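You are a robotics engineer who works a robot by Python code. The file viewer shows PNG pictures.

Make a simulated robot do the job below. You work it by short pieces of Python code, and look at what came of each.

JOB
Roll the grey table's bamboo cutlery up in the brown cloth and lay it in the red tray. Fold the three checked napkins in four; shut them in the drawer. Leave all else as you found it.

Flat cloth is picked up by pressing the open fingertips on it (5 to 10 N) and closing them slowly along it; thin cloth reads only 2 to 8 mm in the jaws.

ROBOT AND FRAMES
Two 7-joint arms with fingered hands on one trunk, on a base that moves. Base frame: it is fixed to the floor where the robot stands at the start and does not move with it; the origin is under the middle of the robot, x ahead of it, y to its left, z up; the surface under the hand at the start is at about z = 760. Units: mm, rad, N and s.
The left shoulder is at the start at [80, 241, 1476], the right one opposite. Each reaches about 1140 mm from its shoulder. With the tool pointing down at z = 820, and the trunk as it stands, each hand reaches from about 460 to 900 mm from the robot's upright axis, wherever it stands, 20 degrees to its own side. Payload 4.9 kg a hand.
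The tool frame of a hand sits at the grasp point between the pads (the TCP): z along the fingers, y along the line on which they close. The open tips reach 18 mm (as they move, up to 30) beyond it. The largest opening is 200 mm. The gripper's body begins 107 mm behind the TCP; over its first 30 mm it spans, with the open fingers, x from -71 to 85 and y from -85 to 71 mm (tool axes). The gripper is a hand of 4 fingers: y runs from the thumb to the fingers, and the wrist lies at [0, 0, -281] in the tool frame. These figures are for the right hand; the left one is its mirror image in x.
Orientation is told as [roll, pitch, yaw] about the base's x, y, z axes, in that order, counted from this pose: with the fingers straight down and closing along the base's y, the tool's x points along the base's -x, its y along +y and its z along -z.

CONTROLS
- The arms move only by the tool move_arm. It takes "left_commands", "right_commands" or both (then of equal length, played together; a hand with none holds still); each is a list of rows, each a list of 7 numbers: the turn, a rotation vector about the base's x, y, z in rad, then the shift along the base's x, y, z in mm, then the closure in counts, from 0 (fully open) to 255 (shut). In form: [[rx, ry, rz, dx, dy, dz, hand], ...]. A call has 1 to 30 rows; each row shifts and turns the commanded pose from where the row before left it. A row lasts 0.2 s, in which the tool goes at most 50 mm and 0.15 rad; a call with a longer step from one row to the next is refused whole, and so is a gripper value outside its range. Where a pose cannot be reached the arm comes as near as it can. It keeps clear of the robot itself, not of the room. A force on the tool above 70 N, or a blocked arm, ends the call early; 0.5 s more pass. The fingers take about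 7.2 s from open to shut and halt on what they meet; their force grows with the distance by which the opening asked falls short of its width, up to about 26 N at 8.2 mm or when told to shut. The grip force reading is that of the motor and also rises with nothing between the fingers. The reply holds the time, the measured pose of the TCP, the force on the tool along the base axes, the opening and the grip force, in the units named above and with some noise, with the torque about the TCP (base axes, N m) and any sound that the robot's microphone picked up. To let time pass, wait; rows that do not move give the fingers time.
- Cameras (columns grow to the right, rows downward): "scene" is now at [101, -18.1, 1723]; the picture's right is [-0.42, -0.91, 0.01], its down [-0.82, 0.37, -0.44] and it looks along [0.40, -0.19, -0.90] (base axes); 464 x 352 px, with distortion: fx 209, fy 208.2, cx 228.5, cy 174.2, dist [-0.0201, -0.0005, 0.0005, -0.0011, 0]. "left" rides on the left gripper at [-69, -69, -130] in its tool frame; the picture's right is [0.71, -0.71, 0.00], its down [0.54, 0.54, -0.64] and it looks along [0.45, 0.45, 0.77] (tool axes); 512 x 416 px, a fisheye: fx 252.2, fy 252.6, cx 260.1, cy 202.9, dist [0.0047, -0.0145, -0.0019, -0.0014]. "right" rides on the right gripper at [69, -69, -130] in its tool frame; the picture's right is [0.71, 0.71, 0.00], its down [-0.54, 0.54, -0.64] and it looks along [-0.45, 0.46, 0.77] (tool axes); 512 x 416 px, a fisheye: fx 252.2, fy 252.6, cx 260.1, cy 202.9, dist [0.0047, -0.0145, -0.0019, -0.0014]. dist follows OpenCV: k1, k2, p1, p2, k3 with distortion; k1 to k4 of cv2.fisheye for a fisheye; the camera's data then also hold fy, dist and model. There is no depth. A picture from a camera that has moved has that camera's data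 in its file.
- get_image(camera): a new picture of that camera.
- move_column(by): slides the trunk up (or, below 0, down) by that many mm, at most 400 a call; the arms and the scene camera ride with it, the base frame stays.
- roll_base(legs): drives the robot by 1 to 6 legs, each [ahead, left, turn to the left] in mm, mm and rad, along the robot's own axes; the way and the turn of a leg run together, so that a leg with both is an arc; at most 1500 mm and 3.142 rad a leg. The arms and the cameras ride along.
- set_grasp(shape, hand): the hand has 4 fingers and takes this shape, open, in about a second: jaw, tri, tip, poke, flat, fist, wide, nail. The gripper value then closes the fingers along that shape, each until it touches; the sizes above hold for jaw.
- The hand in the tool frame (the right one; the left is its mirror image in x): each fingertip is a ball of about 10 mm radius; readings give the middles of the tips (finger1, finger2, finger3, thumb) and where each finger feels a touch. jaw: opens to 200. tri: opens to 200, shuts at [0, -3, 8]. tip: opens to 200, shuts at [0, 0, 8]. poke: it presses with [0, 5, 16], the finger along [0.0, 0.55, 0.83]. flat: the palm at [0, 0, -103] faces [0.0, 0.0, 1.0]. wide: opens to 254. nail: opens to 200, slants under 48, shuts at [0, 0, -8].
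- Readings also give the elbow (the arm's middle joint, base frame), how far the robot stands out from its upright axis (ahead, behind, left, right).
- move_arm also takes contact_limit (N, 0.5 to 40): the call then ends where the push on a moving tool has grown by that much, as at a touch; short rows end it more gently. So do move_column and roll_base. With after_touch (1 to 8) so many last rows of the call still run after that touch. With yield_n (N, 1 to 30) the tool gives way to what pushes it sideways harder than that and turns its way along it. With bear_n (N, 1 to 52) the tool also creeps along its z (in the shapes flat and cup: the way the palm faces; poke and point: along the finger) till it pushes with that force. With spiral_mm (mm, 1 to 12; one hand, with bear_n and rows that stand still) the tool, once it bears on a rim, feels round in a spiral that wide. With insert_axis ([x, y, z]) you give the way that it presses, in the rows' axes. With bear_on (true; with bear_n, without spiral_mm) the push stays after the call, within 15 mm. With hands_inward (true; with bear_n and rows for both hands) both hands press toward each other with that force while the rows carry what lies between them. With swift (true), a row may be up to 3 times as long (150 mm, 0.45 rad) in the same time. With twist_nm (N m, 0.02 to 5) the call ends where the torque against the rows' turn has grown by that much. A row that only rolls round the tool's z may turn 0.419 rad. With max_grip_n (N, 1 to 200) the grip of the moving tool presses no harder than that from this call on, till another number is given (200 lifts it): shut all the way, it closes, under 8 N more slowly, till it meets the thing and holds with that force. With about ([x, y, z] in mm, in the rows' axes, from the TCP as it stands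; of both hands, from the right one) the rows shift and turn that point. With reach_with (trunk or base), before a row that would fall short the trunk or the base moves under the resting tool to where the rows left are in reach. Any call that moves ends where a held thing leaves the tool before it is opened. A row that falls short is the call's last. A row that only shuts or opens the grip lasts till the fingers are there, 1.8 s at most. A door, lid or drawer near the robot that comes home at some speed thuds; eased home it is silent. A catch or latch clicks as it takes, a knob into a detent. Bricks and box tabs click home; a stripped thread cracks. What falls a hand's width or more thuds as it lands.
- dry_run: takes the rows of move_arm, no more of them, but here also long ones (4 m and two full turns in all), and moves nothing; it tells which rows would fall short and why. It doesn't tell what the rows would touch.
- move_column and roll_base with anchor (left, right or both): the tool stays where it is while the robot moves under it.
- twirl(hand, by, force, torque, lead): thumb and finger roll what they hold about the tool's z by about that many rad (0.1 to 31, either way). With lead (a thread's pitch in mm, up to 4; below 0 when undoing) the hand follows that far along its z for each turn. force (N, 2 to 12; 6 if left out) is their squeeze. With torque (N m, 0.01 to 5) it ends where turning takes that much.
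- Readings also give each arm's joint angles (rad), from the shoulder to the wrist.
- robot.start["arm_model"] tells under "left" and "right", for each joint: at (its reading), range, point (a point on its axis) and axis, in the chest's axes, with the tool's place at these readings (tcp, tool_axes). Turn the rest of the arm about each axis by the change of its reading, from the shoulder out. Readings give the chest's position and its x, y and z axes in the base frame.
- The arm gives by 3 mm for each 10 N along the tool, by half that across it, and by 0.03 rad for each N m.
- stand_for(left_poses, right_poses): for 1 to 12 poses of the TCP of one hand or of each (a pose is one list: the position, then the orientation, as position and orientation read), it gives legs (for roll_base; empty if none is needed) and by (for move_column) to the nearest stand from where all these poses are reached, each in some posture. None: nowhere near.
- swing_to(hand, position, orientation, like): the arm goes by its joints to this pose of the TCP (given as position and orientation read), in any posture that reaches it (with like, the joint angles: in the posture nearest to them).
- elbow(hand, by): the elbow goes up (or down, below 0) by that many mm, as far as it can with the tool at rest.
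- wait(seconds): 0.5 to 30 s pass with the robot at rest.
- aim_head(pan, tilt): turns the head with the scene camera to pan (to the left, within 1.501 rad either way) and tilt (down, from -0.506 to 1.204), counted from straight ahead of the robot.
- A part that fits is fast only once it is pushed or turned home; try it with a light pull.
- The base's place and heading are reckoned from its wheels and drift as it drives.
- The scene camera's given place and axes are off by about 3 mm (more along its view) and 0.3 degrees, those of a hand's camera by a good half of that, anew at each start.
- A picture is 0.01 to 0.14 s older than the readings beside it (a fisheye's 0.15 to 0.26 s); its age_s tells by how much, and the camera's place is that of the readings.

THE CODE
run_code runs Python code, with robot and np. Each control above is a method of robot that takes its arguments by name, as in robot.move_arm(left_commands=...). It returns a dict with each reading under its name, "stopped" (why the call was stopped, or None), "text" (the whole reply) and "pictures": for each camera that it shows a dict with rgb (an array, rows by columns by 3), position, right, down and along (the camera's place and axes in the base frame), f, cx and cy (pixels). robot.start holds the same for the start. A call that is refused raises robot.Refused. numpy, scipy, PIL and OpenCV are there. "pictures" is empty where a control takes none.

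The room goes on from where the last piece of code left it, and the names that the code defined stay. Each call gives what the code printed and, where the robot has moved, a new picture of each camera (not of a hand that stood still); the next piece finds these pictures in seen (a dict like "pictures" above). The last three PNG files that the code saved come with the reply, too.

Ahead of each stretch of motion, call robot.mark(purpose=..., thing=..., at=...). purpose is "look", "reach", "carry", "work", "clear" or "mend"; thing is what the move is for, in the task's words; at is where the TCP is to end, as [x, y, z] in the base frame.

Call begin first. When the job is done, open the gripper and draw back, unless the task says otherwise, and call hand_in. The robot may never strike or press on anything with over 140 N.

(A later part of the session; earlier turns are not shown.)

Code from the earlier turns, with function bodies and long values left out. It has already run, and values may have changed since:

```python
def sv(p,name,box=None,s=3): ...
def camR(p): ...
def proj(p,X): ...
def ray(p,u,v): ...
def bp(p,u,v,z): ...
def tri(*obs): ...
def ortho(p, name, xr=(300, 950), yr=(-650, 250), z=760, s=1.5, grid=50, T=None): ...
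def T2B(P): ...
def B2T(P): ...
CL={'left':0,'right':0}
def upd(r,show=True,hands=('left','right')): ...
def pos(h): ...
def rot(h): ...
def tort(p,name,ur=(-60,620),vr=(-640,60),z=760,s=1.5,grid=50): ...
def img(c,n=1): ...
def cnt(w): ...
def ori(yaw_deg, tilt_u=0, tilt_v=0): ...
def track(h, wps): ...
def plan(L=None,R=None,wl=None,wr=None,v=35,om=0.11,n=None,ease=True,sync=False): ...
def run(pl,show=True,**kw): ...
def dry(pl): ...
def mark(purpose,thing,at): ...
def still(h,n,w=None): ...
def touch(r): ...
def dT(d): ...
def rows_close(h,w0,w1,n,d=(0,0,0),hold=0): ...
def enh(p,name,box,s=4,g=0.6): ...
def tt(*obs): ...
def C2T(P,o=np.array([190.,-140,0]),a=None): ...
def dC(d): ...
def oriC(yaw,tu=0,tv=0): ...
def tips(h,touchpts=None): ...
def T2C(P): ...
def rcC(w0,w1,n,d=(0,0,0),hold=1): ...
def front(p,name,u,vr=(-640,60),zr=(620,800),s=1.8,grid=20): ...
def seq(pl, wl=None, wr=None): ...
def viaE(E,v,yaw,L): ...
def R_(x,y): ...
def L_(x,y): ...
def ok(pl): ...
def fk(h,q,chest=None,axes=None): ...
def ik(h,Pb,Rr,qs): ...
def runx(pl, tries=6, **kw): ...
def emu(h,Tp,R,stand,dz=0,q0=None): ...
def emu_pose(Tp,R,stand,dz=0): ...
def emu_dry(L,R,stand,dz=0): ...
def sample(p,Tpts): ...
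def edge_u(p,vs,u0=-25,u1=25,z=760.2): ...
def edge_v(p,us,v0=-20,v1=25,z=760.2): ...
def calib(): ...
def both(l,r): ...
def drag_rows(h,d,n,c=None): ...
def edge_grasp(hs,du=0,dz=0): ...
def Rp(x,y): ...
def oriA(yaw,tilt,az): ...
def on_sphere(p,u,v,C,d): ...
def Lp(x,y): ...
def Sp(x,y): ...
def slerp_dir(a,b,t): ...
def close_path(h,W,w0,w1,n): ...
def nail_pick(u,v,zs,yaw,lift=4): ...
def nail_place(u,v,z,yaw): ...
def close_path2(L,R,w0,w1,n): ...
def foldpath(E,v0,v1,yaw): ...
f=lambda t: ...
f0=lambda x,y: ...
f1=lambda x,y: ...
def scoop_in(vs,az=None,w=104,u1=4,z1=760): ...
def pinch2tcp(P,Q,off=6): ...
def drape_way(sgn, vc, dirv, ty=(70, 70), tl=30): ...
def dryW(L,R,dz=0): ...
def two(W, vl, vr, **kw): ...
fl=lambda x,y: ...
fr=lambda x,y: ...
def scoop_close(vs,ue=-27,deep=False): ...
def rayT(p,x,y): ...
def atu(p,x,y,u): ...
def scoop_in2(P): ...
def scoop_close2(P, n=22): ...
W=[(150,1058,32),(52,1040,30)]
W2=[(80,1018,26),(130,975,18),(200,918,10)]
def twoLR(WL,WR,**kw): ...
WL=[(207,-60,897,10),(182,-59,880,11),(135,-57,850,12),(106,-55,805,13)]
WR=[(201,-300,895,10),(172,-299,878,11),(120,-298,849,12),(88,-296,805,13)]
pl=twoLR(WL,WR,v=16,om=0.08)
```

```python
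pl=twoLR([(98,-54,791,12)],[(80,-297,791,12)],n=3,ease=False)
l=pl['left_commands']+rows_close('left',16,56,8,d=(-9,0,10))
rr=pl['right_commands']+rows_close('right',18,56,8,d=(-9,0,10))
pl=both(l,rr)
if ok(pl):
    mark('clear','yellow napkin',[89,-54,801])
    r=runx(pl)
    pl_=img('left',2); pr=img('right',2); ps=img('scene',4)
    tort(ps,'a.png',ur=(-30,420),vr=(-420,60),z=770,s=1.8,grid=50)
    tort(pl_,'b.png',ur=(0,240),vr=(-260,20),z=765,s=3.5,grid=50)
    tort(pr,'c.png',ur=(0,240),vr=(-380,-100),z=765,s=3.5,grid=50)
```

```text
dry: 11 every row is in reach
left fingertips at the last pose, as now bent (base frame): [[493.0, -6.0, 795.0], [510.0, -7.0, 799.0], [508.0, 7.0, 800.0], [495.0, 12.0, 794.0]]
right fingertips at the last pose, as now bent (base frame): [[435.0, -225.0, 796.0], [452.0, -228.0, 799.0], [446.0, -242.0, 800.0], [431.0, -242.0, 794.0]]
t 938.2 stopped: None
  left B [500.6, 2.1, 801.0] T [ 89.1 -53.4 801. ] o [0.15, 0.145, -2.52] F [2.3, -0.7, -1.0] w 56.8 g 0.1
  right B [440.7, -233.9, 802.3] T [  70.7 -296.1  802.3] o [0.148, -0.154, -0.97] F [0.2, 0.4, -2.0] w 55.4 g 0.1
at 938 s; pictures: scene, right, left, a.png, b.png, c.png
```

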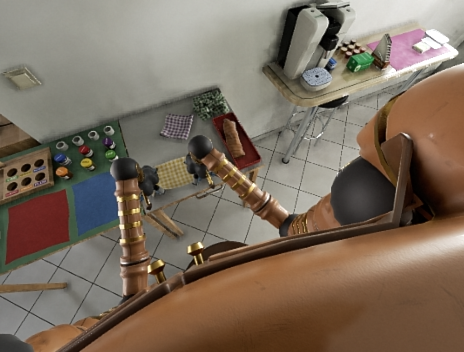

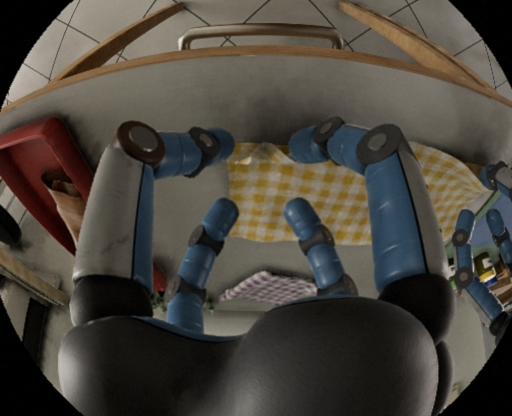

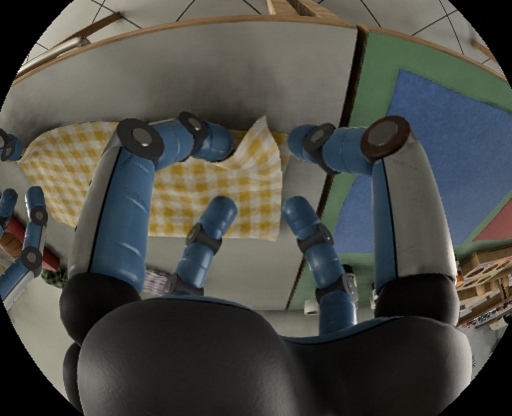

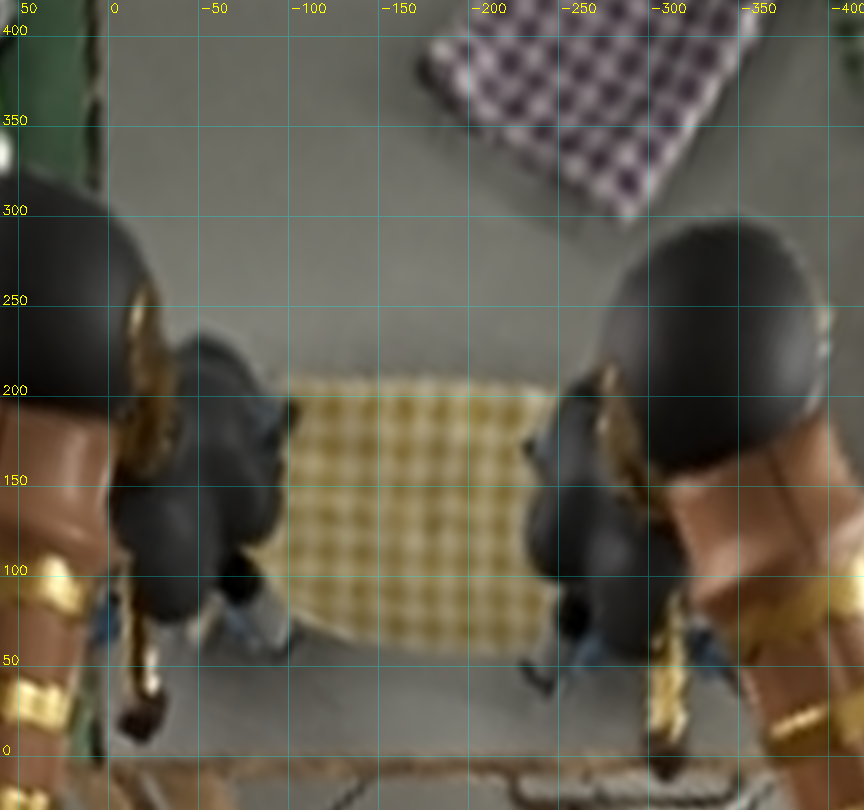

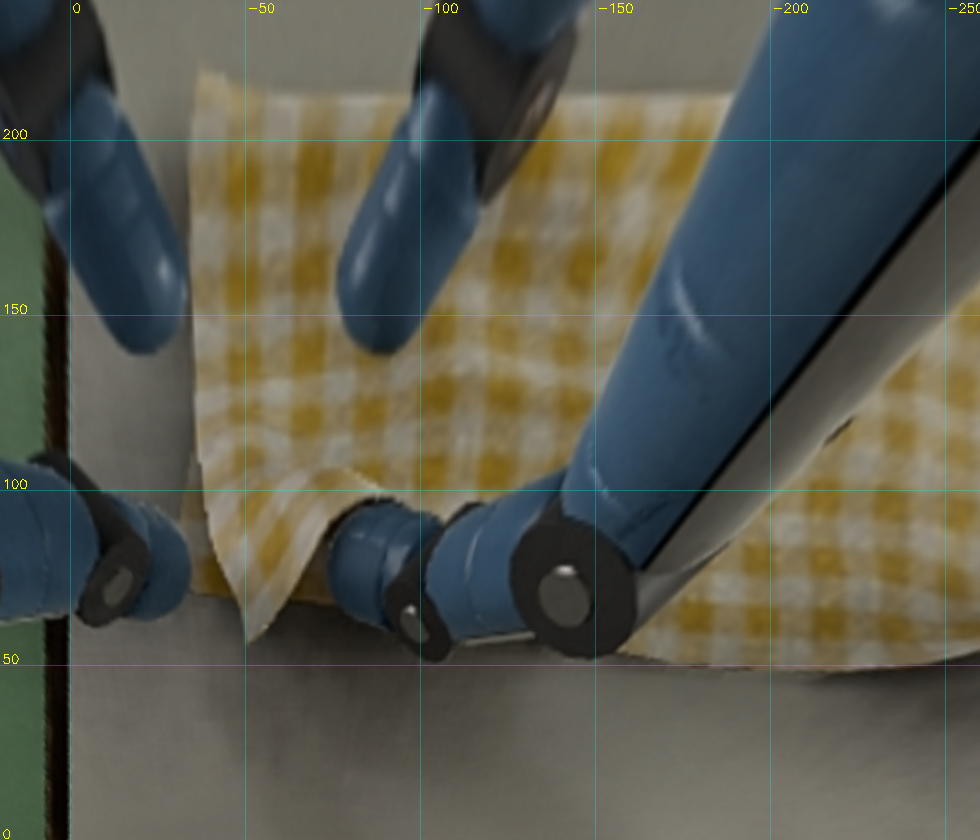

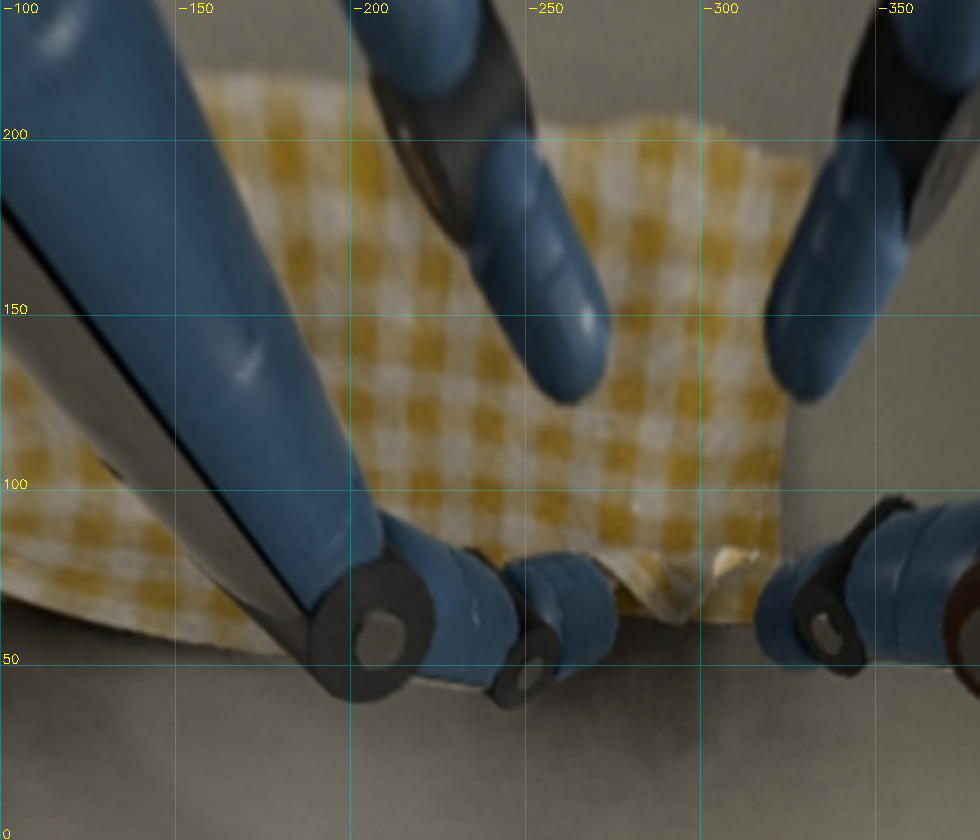

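```python
pl=plan(L=[([72,-50,806],ori(-135,12)),([50,-30,835],ori(-135,14)),([30,20,880],ori(-135,18))],
        R=[([54,-298,807],ori(-45,12)),([45,-285,835],ori(-45,10)),([70,-240,870],ori(-45,6))],wl=70,wr=100,v=18,om=0.08,sync=True)
for h in ('left','right'):
    for i in range(3): pl[h+'_commands'][i][6]=CL[h]
print(len(pl['left_commands']))
if ok(pl):
    mark('clear','yellow napkin',[30,20,880])
    r=runx(pl)
    pl_=img('left',2); pr=img('right',2); ps=img('scene',4)
    tort(ps,'a.png',ur=(-30,420),vr=(-420,60),z=770,s=1.8,grid=50)
    tort(pl_,'b.png',ur=(0,260),vr=(-360,20),z=768,s=2.6,grid=50)
    tort(pr,'c.png',ur=(0,260),vr=(-360,20),z=768,s=2.6,grid=50)
```

```text
10
dry: 10 every row is in reach
left fingertips at the last pose, as now bent (base frame): [[429.0, 63.0, 865.0], [478.0, 54.0, 881.0], [486.0, 106.0, 881.0], [437.0, 115.0, 865.0]]
right fingertips at the last pose, as now bent (base frame): [[430.0, -149.0, 859.0], [481.0, -158.0, 864.0], [473.0, -210.0, 864.0], [420.0, -201.0, 858.0]]
t 941.1 stopped: None
  left B [454.9, 84.4, 880.6] T [ 29.9  19.8 880.6] o [0.223, 0.222, -2.499] F [1.7, -2.5, -1.3] w 71.0 g 0.0
  right B [449.7, -178.8, 869.1] T [  70.1 -240.3  869.1] o [0.078, -0.072, -0.962] F [2.0, -0.5, 0.4] w 99.7 g 0.0
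at 941 s; pictures: scene, right, left, a.png, b.png, c.png
```

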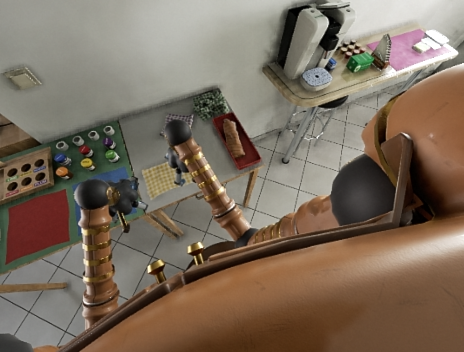

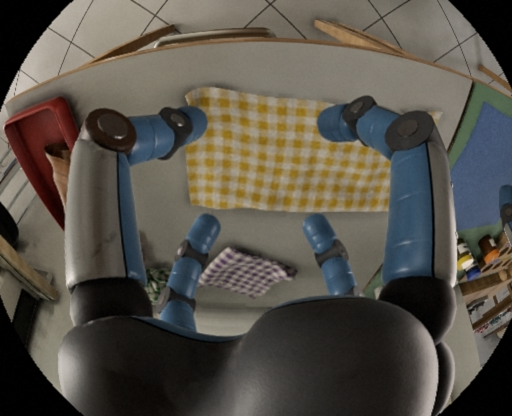

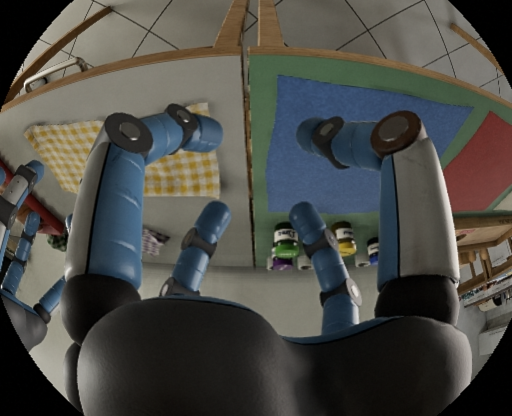

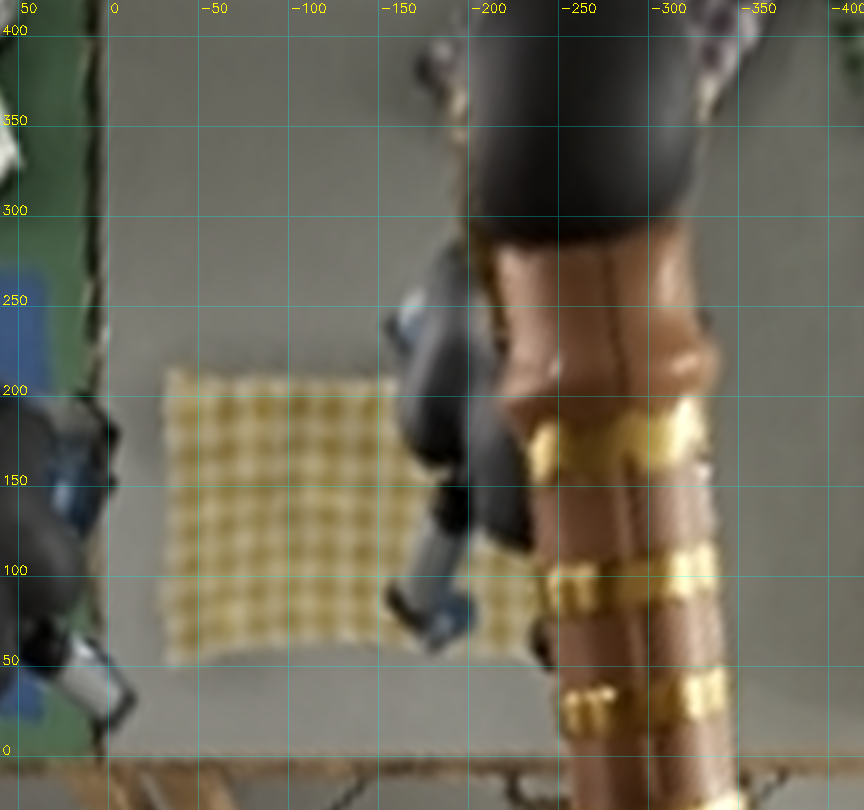

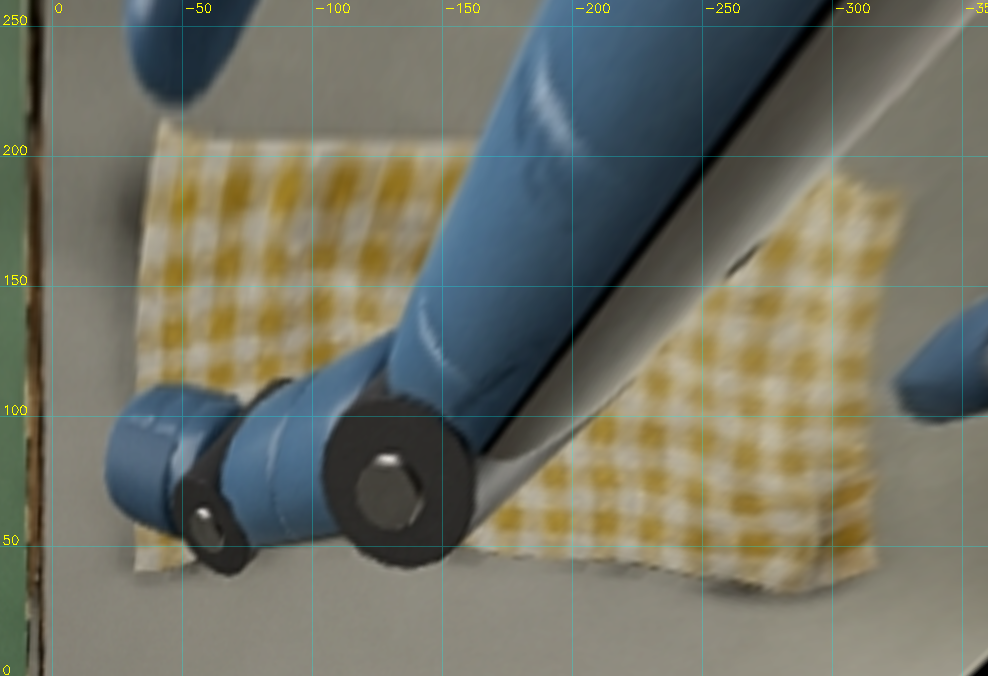

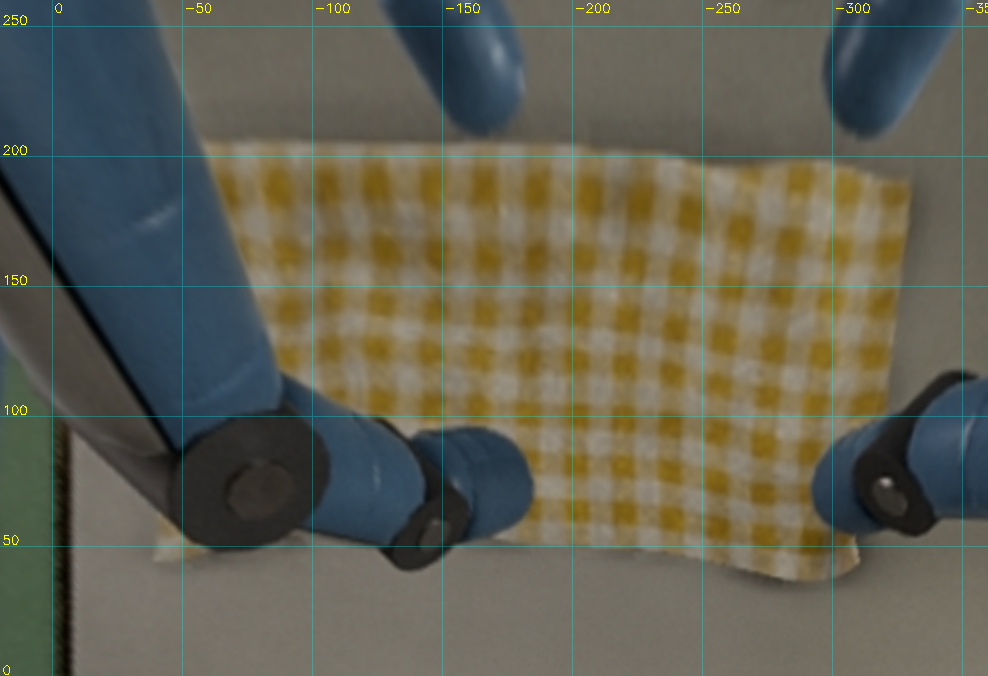

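```python
pl=plan(R=[([110,-192,835],ori(-45,2)),([122,-178,800],ori(-45,0)),([122,-178,786],ori(-45,0))],wr=100,v=22,om=0.08)
if ok(pl):
    mark('reach','yellow napkin',[122,-178,782])
    r=run(pl)
    pl=plan(R=[([43,-178,783],ori(-43.6,0))],v=14,om=0.05)
    pl['right_commands']=still('right',4)['right_commands']+[[*row[:5],0,row[6]] for row in pl['right_commands']]
    if ok(pl):
        mark('mend','yellow napkin',[43,-178,782])
        r=run(pl,bear_n=5)
    pl_=img('left',2); pr=img('right',2); ps=img('scene',4)
    tort(pl_,'b.png',ur=(-70,190),vr=(-360,20),z=764,s=2.6,grid=50)
    tort(pr,'c.png',ur=(-70,190),vr=(-360,20),z=764,s=2.6,grid=50)
```

```text
dry: 8 every row is in reach
right fingertips at the last pose, as now bent (base frame): [[478.0, -77.0, 778.0], [561.0, -92.0, 778.0], [546.0, -175.0, 778.0], [463.0, -161.0, 778.0]]
t 943.7 stopped: None
  right B [512.1, -125.8, 786.0] T [ 122.5 -177.4  786. ] o [0.002, -0.004, -0.956] F [0.2, -0.9, -0.4] w 99.7 g 0.1
dry: 12 every row is in reach
right fingertips at the last pose, as now bent (base frame): [[398.0, -65.0, 778.0], [482.0, -78.0, 778.0], [469.0, -161.0, 778.0], [385.0, -149.0, 778.0]]
t 946.6 stopped: None
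  right B [435.0, -111.9, 780.1] T [  44.1 -176.9  780.1] o [0.002, 0.002, -0.937] F [2.4, -2.1, 5.4] w 100.3 g 0.0
at 947 s; pictures: scene, right, b.png, c.png
```

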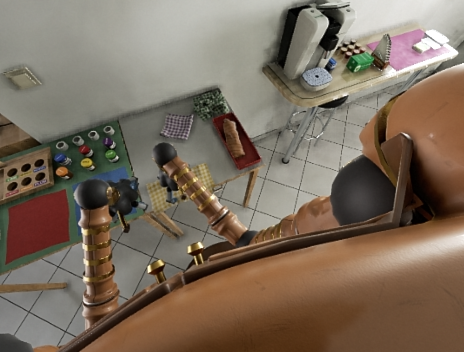

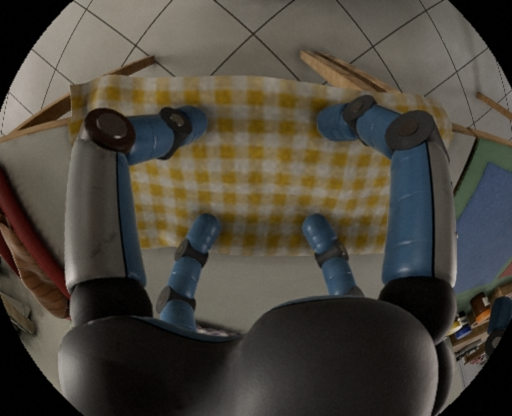

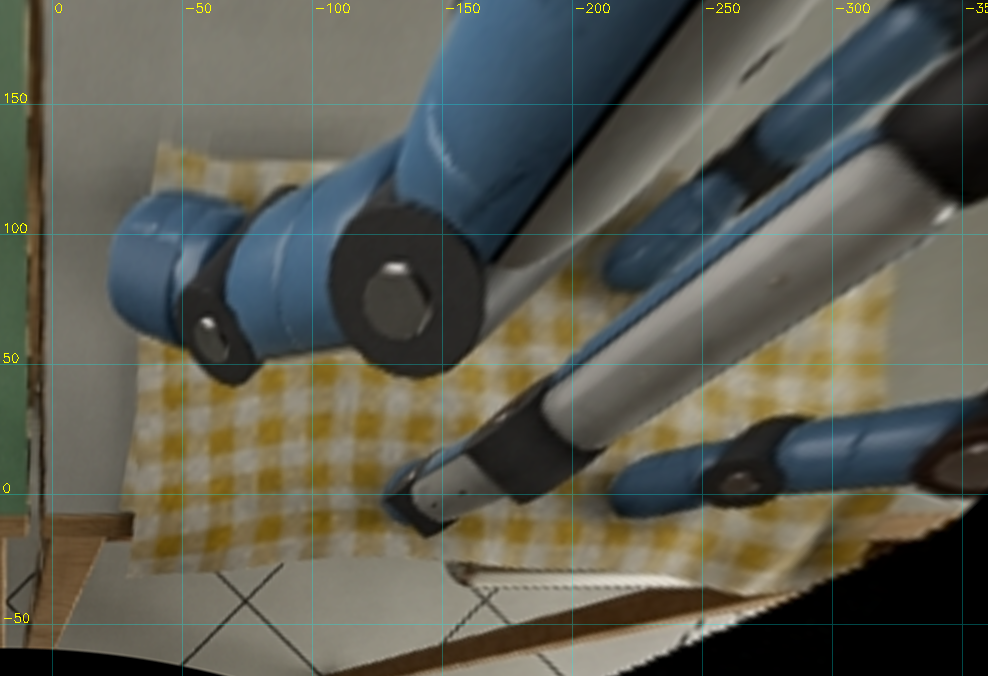

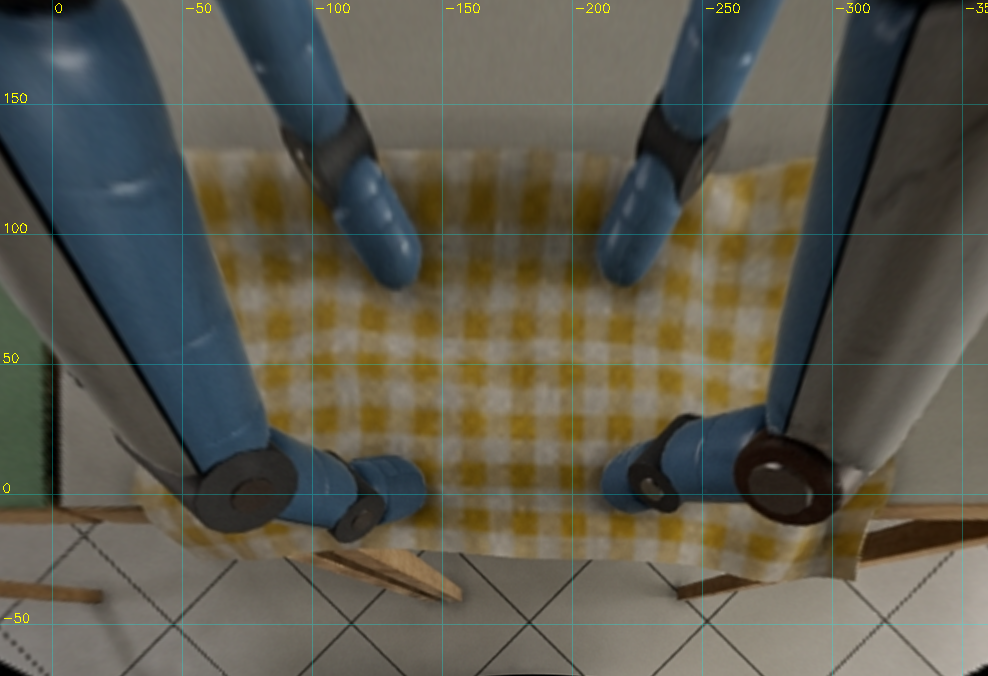

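```python
QL,QR=ori(-135,50),ori(-45,50)
pl=plan(L=[([15,15,868],ori(-135,22)),([-28,-40,830],ori(-135,34)),([-50,-54,803],ori(-135,45)),([-48,-54,758],QL),([-24,-54,755],QL),([19,-54,755],QL)],
        R=[([38,-188,808],ori(-45,5)),([-26,-270,826],ori(-45,30)),([-50,-288,803],ori(-45,45)),([-48,-288,758],QR),([-24,-288,755],QR),([19,-288,755],QR)],wl=104,wr=104,v=19,om=0.1,sync=True)
print(len(pl['left_commands']))
if ok(pl):
    mark('mend','yellow napkin',[19,-54,755])
    r=run(pl)
    pl_=img('left',2); pr=img('right',2)
    enh(pl_,'a.png',(100,40,420,300),s=3,g=0.8)
    enh(pr,'b.png',(100,40,420,300),s=3,g=0.8)
```

```text
18
dry: 18 every row is in reach
left fingertips at the last pose, as now bent (base frame): [[412.0, -15.0, 725.0], [452.0, -22.0, 774.0], [463.0, 40.0, 774.0], [423.0, 47.0, 726.0]]
right fingertips at the last pose, as now bent (base frame): [[376.0, -173.0, 714.0], [430.0, -182.0, 779.0], [415.0, -265.0, 779.0], [362.0, -256.0, 714.0]]
t 950.8 stopped: None
  left B [431.2, 13.9, 754.6] T [ 18.7 -53.7 754.6] o [0.696, 0.574, -2.318] F [0.0, -0.8, -2.9] w 104.6 g 0.0
  right B [389.4, -218.0, 752.3] T [  17.5 -289.3  752.3] o [0.693, -0.572, -1.169] F [1.0, -0.9, -2.1] w 105.3 g 0.1
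at 951 s; pictures: scene, right, left, a.png, b.png
```

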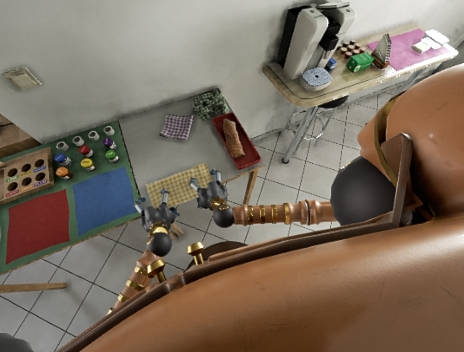

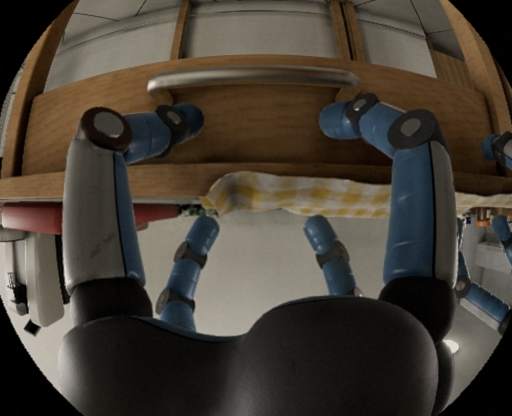

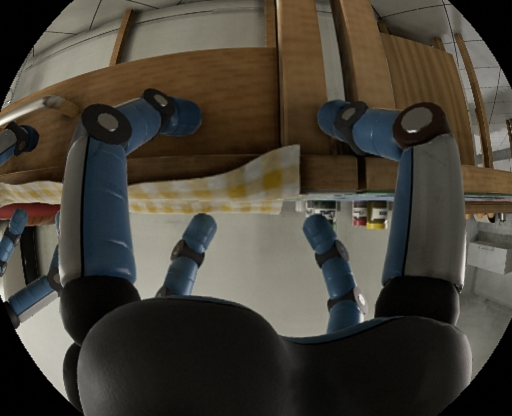

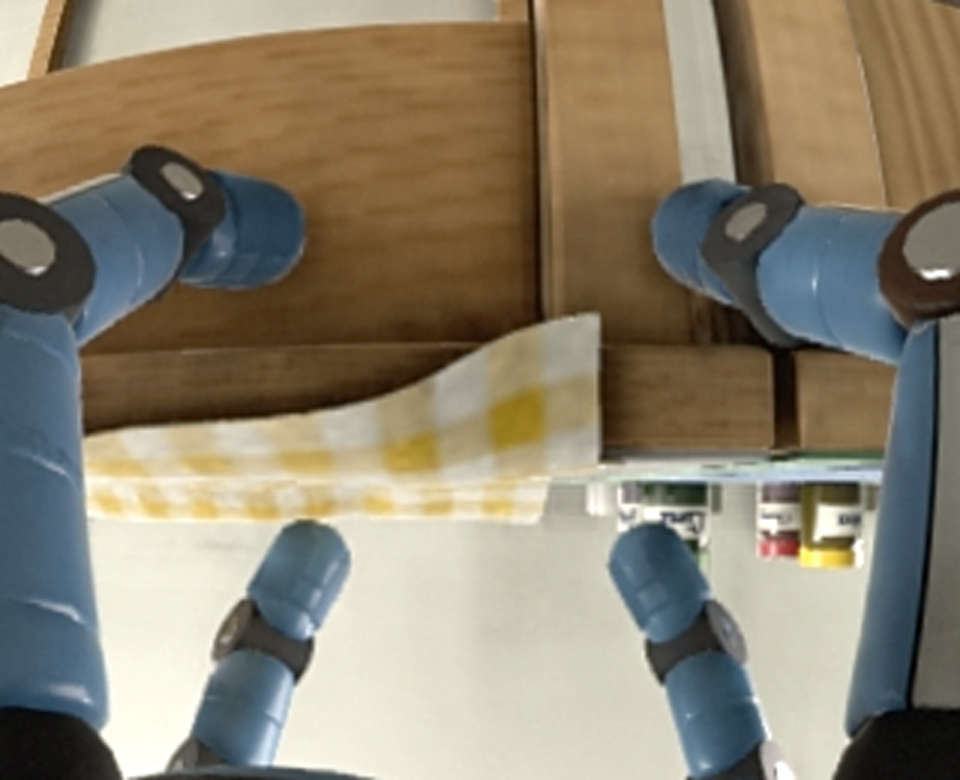

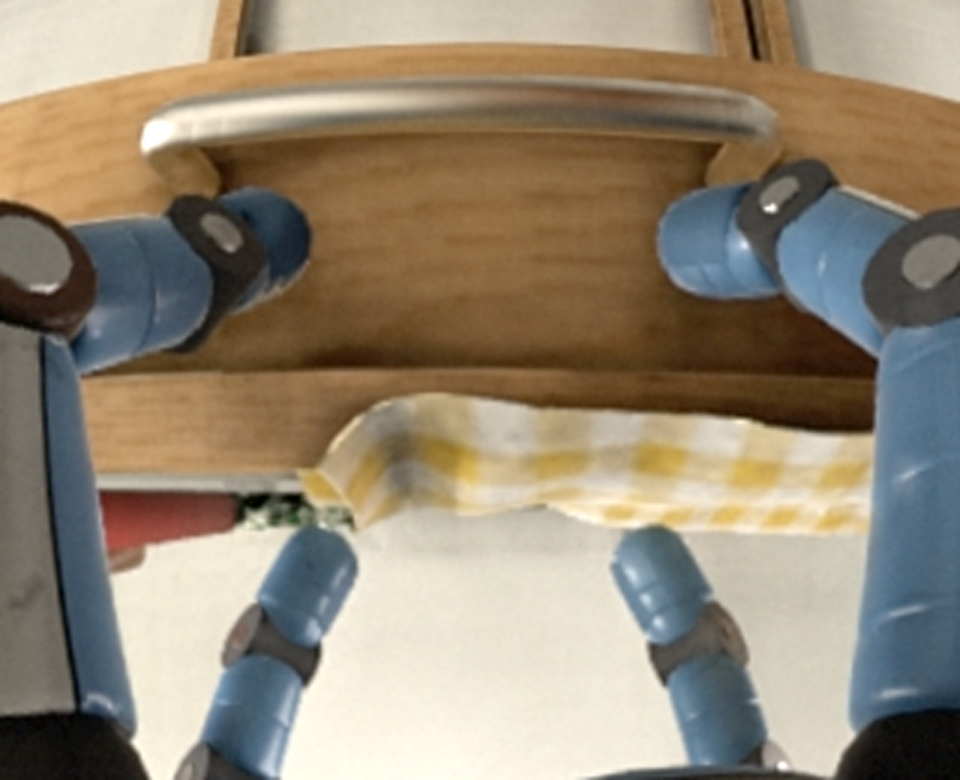

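```python
pl=scoop_close2({'left':(-54,-23,True),'right':(-290,-24,True)},n=20)
if ok(pl):
    mark('mend','yellow napkin',[-23,-54,779])
    r=runx(pl,max_grip_n=12)
    pl_=img('left',2); pr=img('right',2)
    enh(pl_,'a.png',(130,60,400,270),s=4,g=0.8)
    enh(pr,'b.png',(130,60,400,270),s=4,g=0.8)
```

```text
dry: 21 every row is in reach
left fingertips at the last pose, as now bent (base frame): [[361.0, -19.0, 740.0], [417.0, -29.0, 807.0], [432.0, 57.0, 807.0], [376.0, 67.0, 740.0]]
right fingertips at the last pose, as now bent (base frame): [[335.0, -164.0, 740.0], [391.0, -174.0, 807.0], [375.0, -260.0, 807.0], [320.0, -251.0, 740.0]]
t 955.4 stopped: None
  left B [390.3, 20.0, 779.1] T [-22.6 -54.7 779.1] o [0.696, 0.574, -2.318] F [1.7, -1.5, -2.7] w 0.0 g 8.7
  right B [348.8, -211.3, 779.0] T [ -23.7 -289.7  779. ] o [0.695, -0.574, -1.169] F [1.8, -0.7, -2.4] w 24.4 g 11.7
at 955 s; pictures: scene, right, left, a.png, b.png
```

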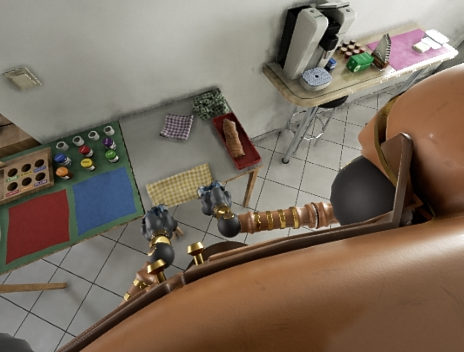

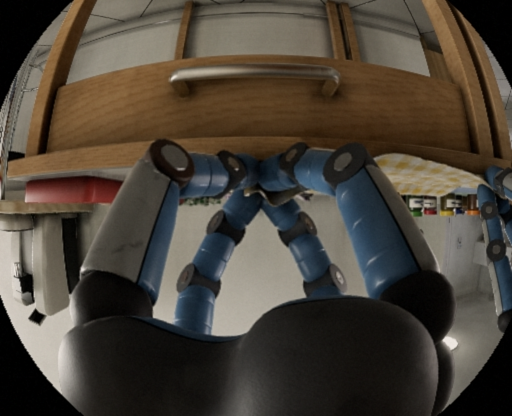

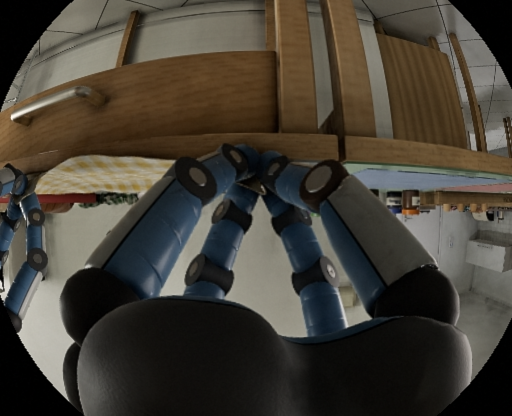

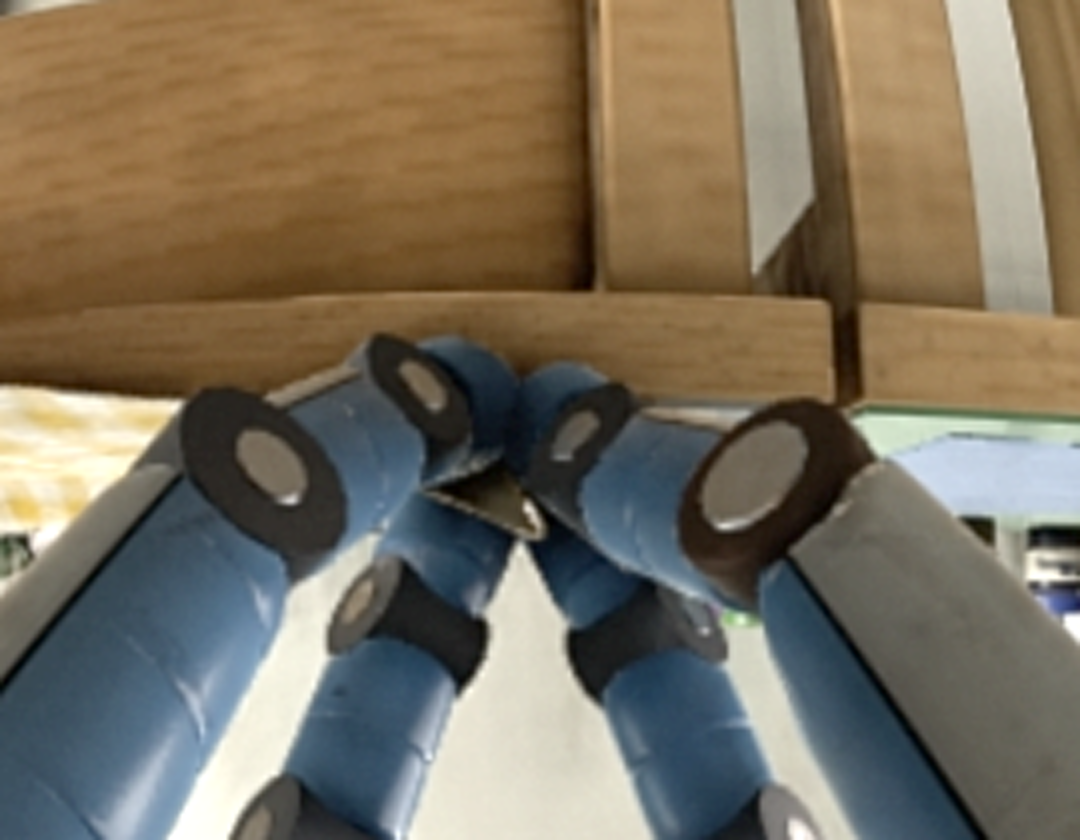

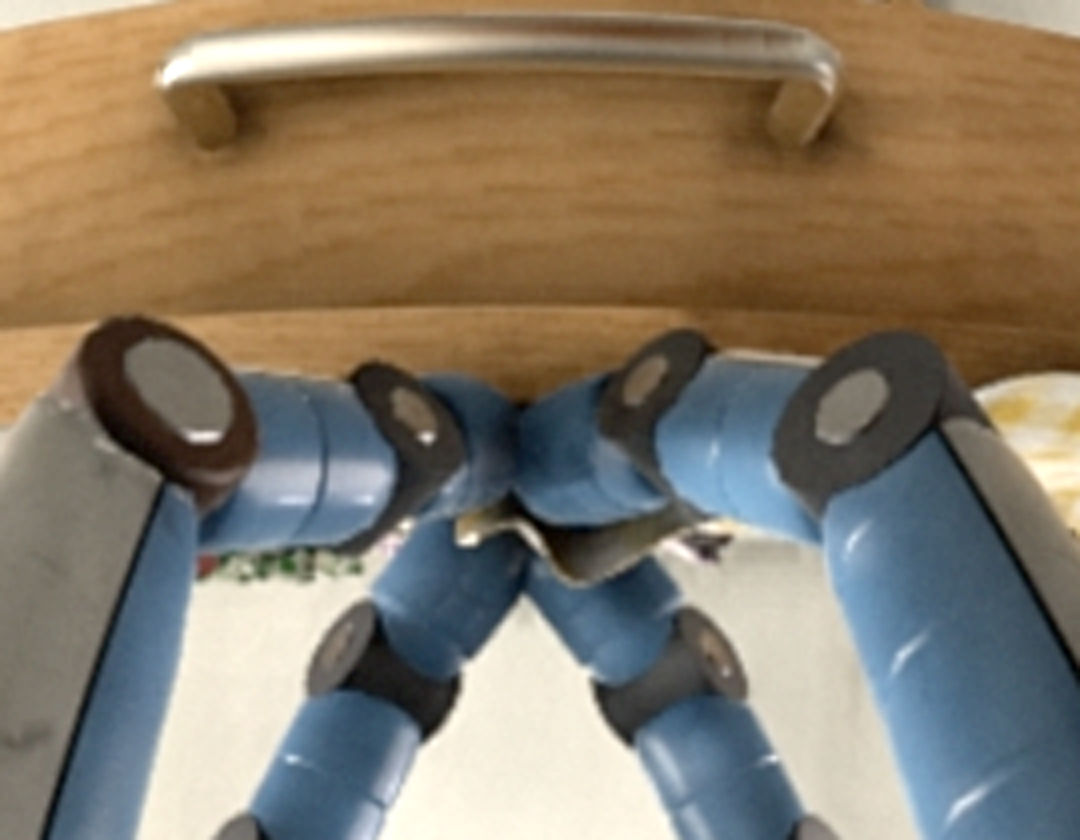

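```python
W=[(-14,815,45),(40,882,35),(120,915,24),(200,916,15),(215,905,12)]
pl=two(W,-55,-290,v=20,om=0.08)
print(len(pl['left_commands']))
if ok(pl):
    mark('mend','yellow napkin',[215,-55,905])
    r=runx(pl)
    pl_=img('left',2); pr=img('right',2); ps=img('scene',4)
    tort(ps,'a.png',ur=(-30,420),vr=(-420,60),z=764,s=1.8,grid=50)
    tort(pl_,'b.png',ur=(0,300),vr=(-360,20),z=763,s=2.6,grid=50)
    tort(pr,'c.png',ur=(0,300),vr=(-360,20),z=763,s=2.6,grid=50)
```

```text
18
dry: 18 every row is in reach
left fingertips at the last pose, as now bent (base frame): [[616.0, -28.0, 892.0], [634.0, -32.0, 896.0], [637.0, -15.0, 894.0], [621.0, -13.0, 894.0]]
right fingertips at the last pose, as now bent (base frame): [[577.0, -245.0, 901.0], [596.0, -247.0, 905.0], [592.0, -262.0, 904.0], [574.0, -261.0, 898.0]]
t 959.5 stopped: None
  left B [624.1, -20.8, 905.4] T [214.7 -54.7 905.4] o [0.152, 0.148, -2.52] F [0.4, 0.5, -0.1] w 0.0 g 12.1
  right B [584.6, -253.1, 904.6] T [ 215.8 -290.3  904.6] o [0.148, -0.15, -0.974] F [0.3, -0.4, 0.2] w 18.8 g 12.4
at 960 s; pictures: scene, right, left, a.png, b.png, c.png
```

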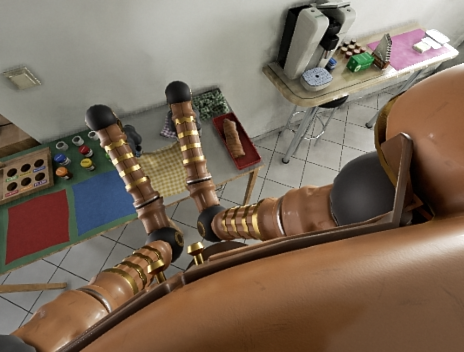

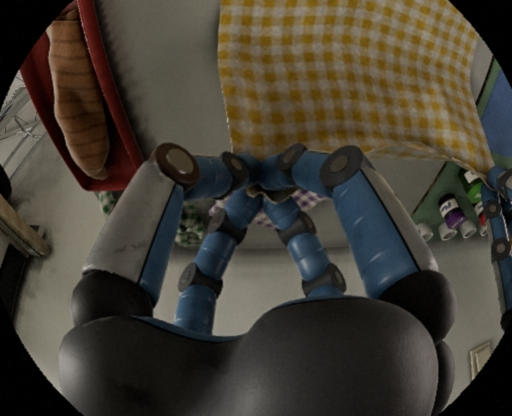

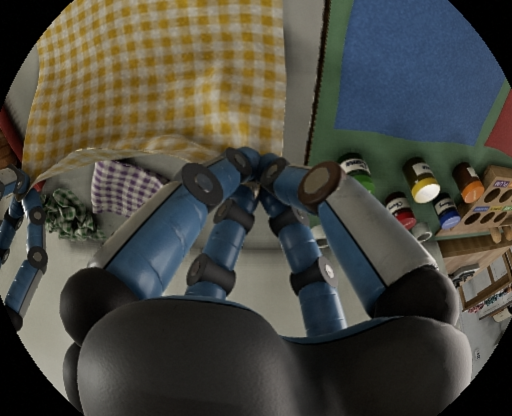

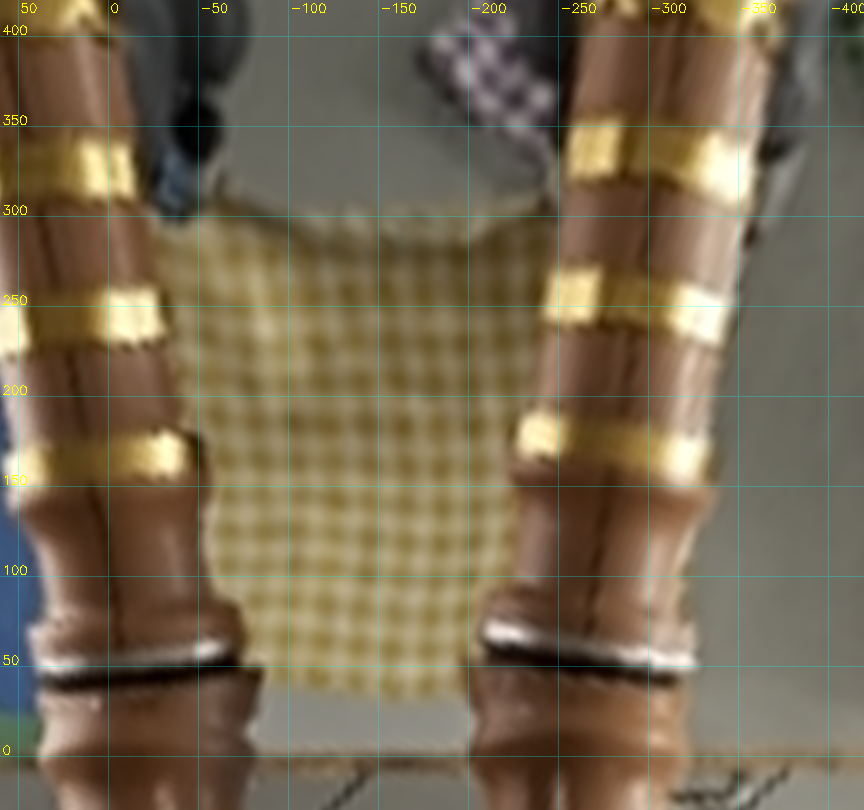

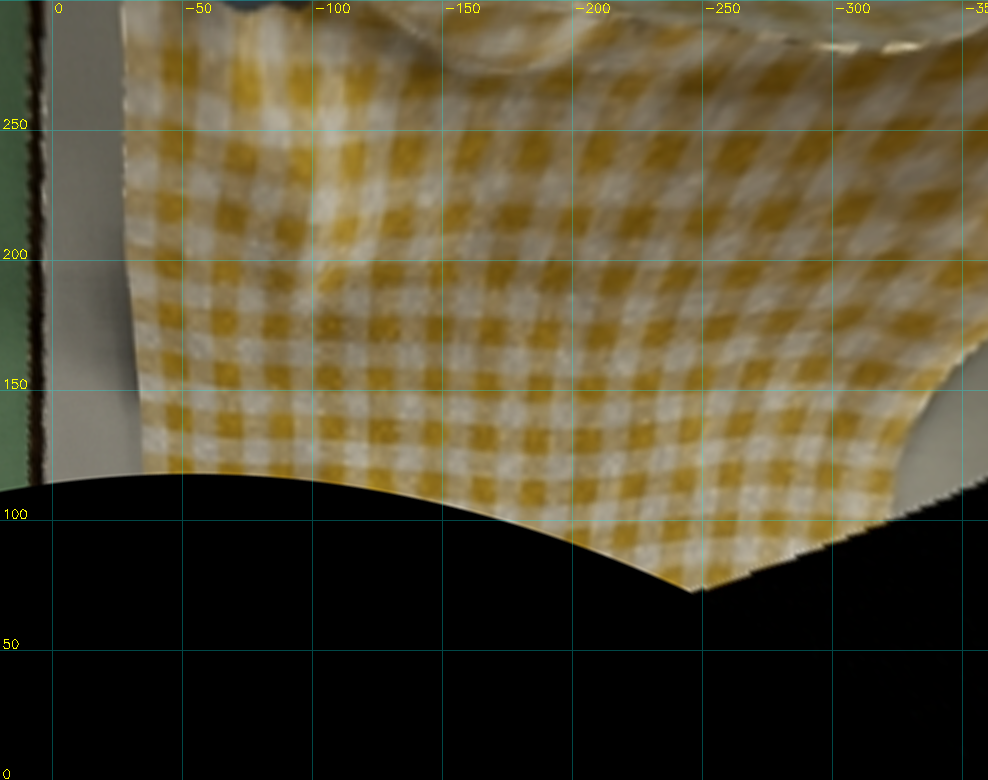

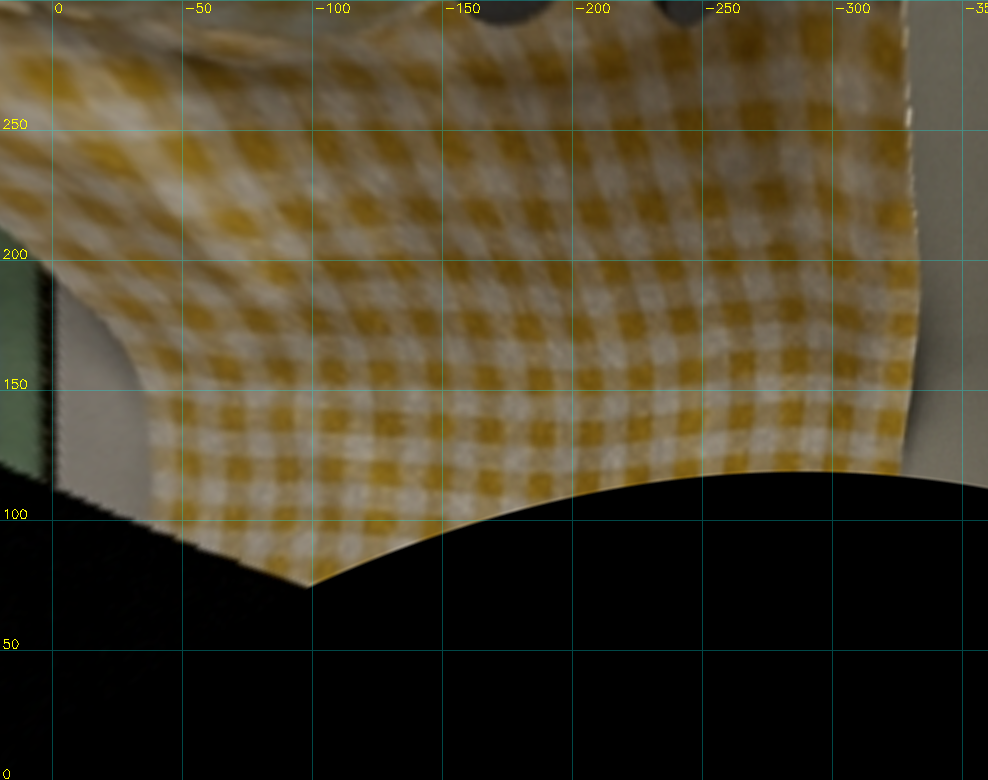

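```python
WL=[(196,-53,892,12),(158,-51,868,12),(122,-50,840,13),(90,-49,805,13)]
WR=[(196,-294,892,12),(158,-297,868,12),(122,-298,840,13),(90,-298,805,13)]
pl=twoLR(WL,WR,v=16,om=0.08)
if ok(pl):
    mark('mend','yellow napkin',[90,-49,805])
    r=runx(pl)
    pl_=img('left',2); pr=img('right',2); ps=img('scene',4)
    tort(ps,'a.png',ur=(-30,420),vr=(-420,60),z=770,s=1.8,grid=50)
    tort(pl_,'b.png',ur=(0,240),vr=(-260,20),z=763,s=3.5,grid=50)
    tort(pr,'c.png',ur=(0,240),vr=(-380,-100),z=763,s=3.5,grid=50)
```

```text
dry: 13 every row is in reach
left fingertips at the last pose, as now bent (base frame): [[496.0, -1.0, 790.0], [512.0, -3.0, 794.0], [514.0, 11.0, 796.0], [501.0, 11.0, 794.0]]
right fingertips at the last pose, as now bent (base frame): [[453.0, -232.0, 799.0], [471.0, -233.0, 803.0], [467.0, -248.0, 804.0], [450.0, -246.0, 797.0]]
t 963.2 stopped: None
  left B [502.0, 6.0, 804.7] T [ 89.8 -49.3 804.7] o [0.162, 0.153, -2.51] F [0.3, -1.8, -0.6] w 0.0 g 12.0
  right B [459.1, -238.6, 805.3] T [  89.7 -297.6  805.3] o [0.162, -0.154, -0.967] F [0.6, -0.7, -0.2] w 18.8 g 12.4
at 963 s; pictures: scene, right, left, a.png, b.png, c.png
```

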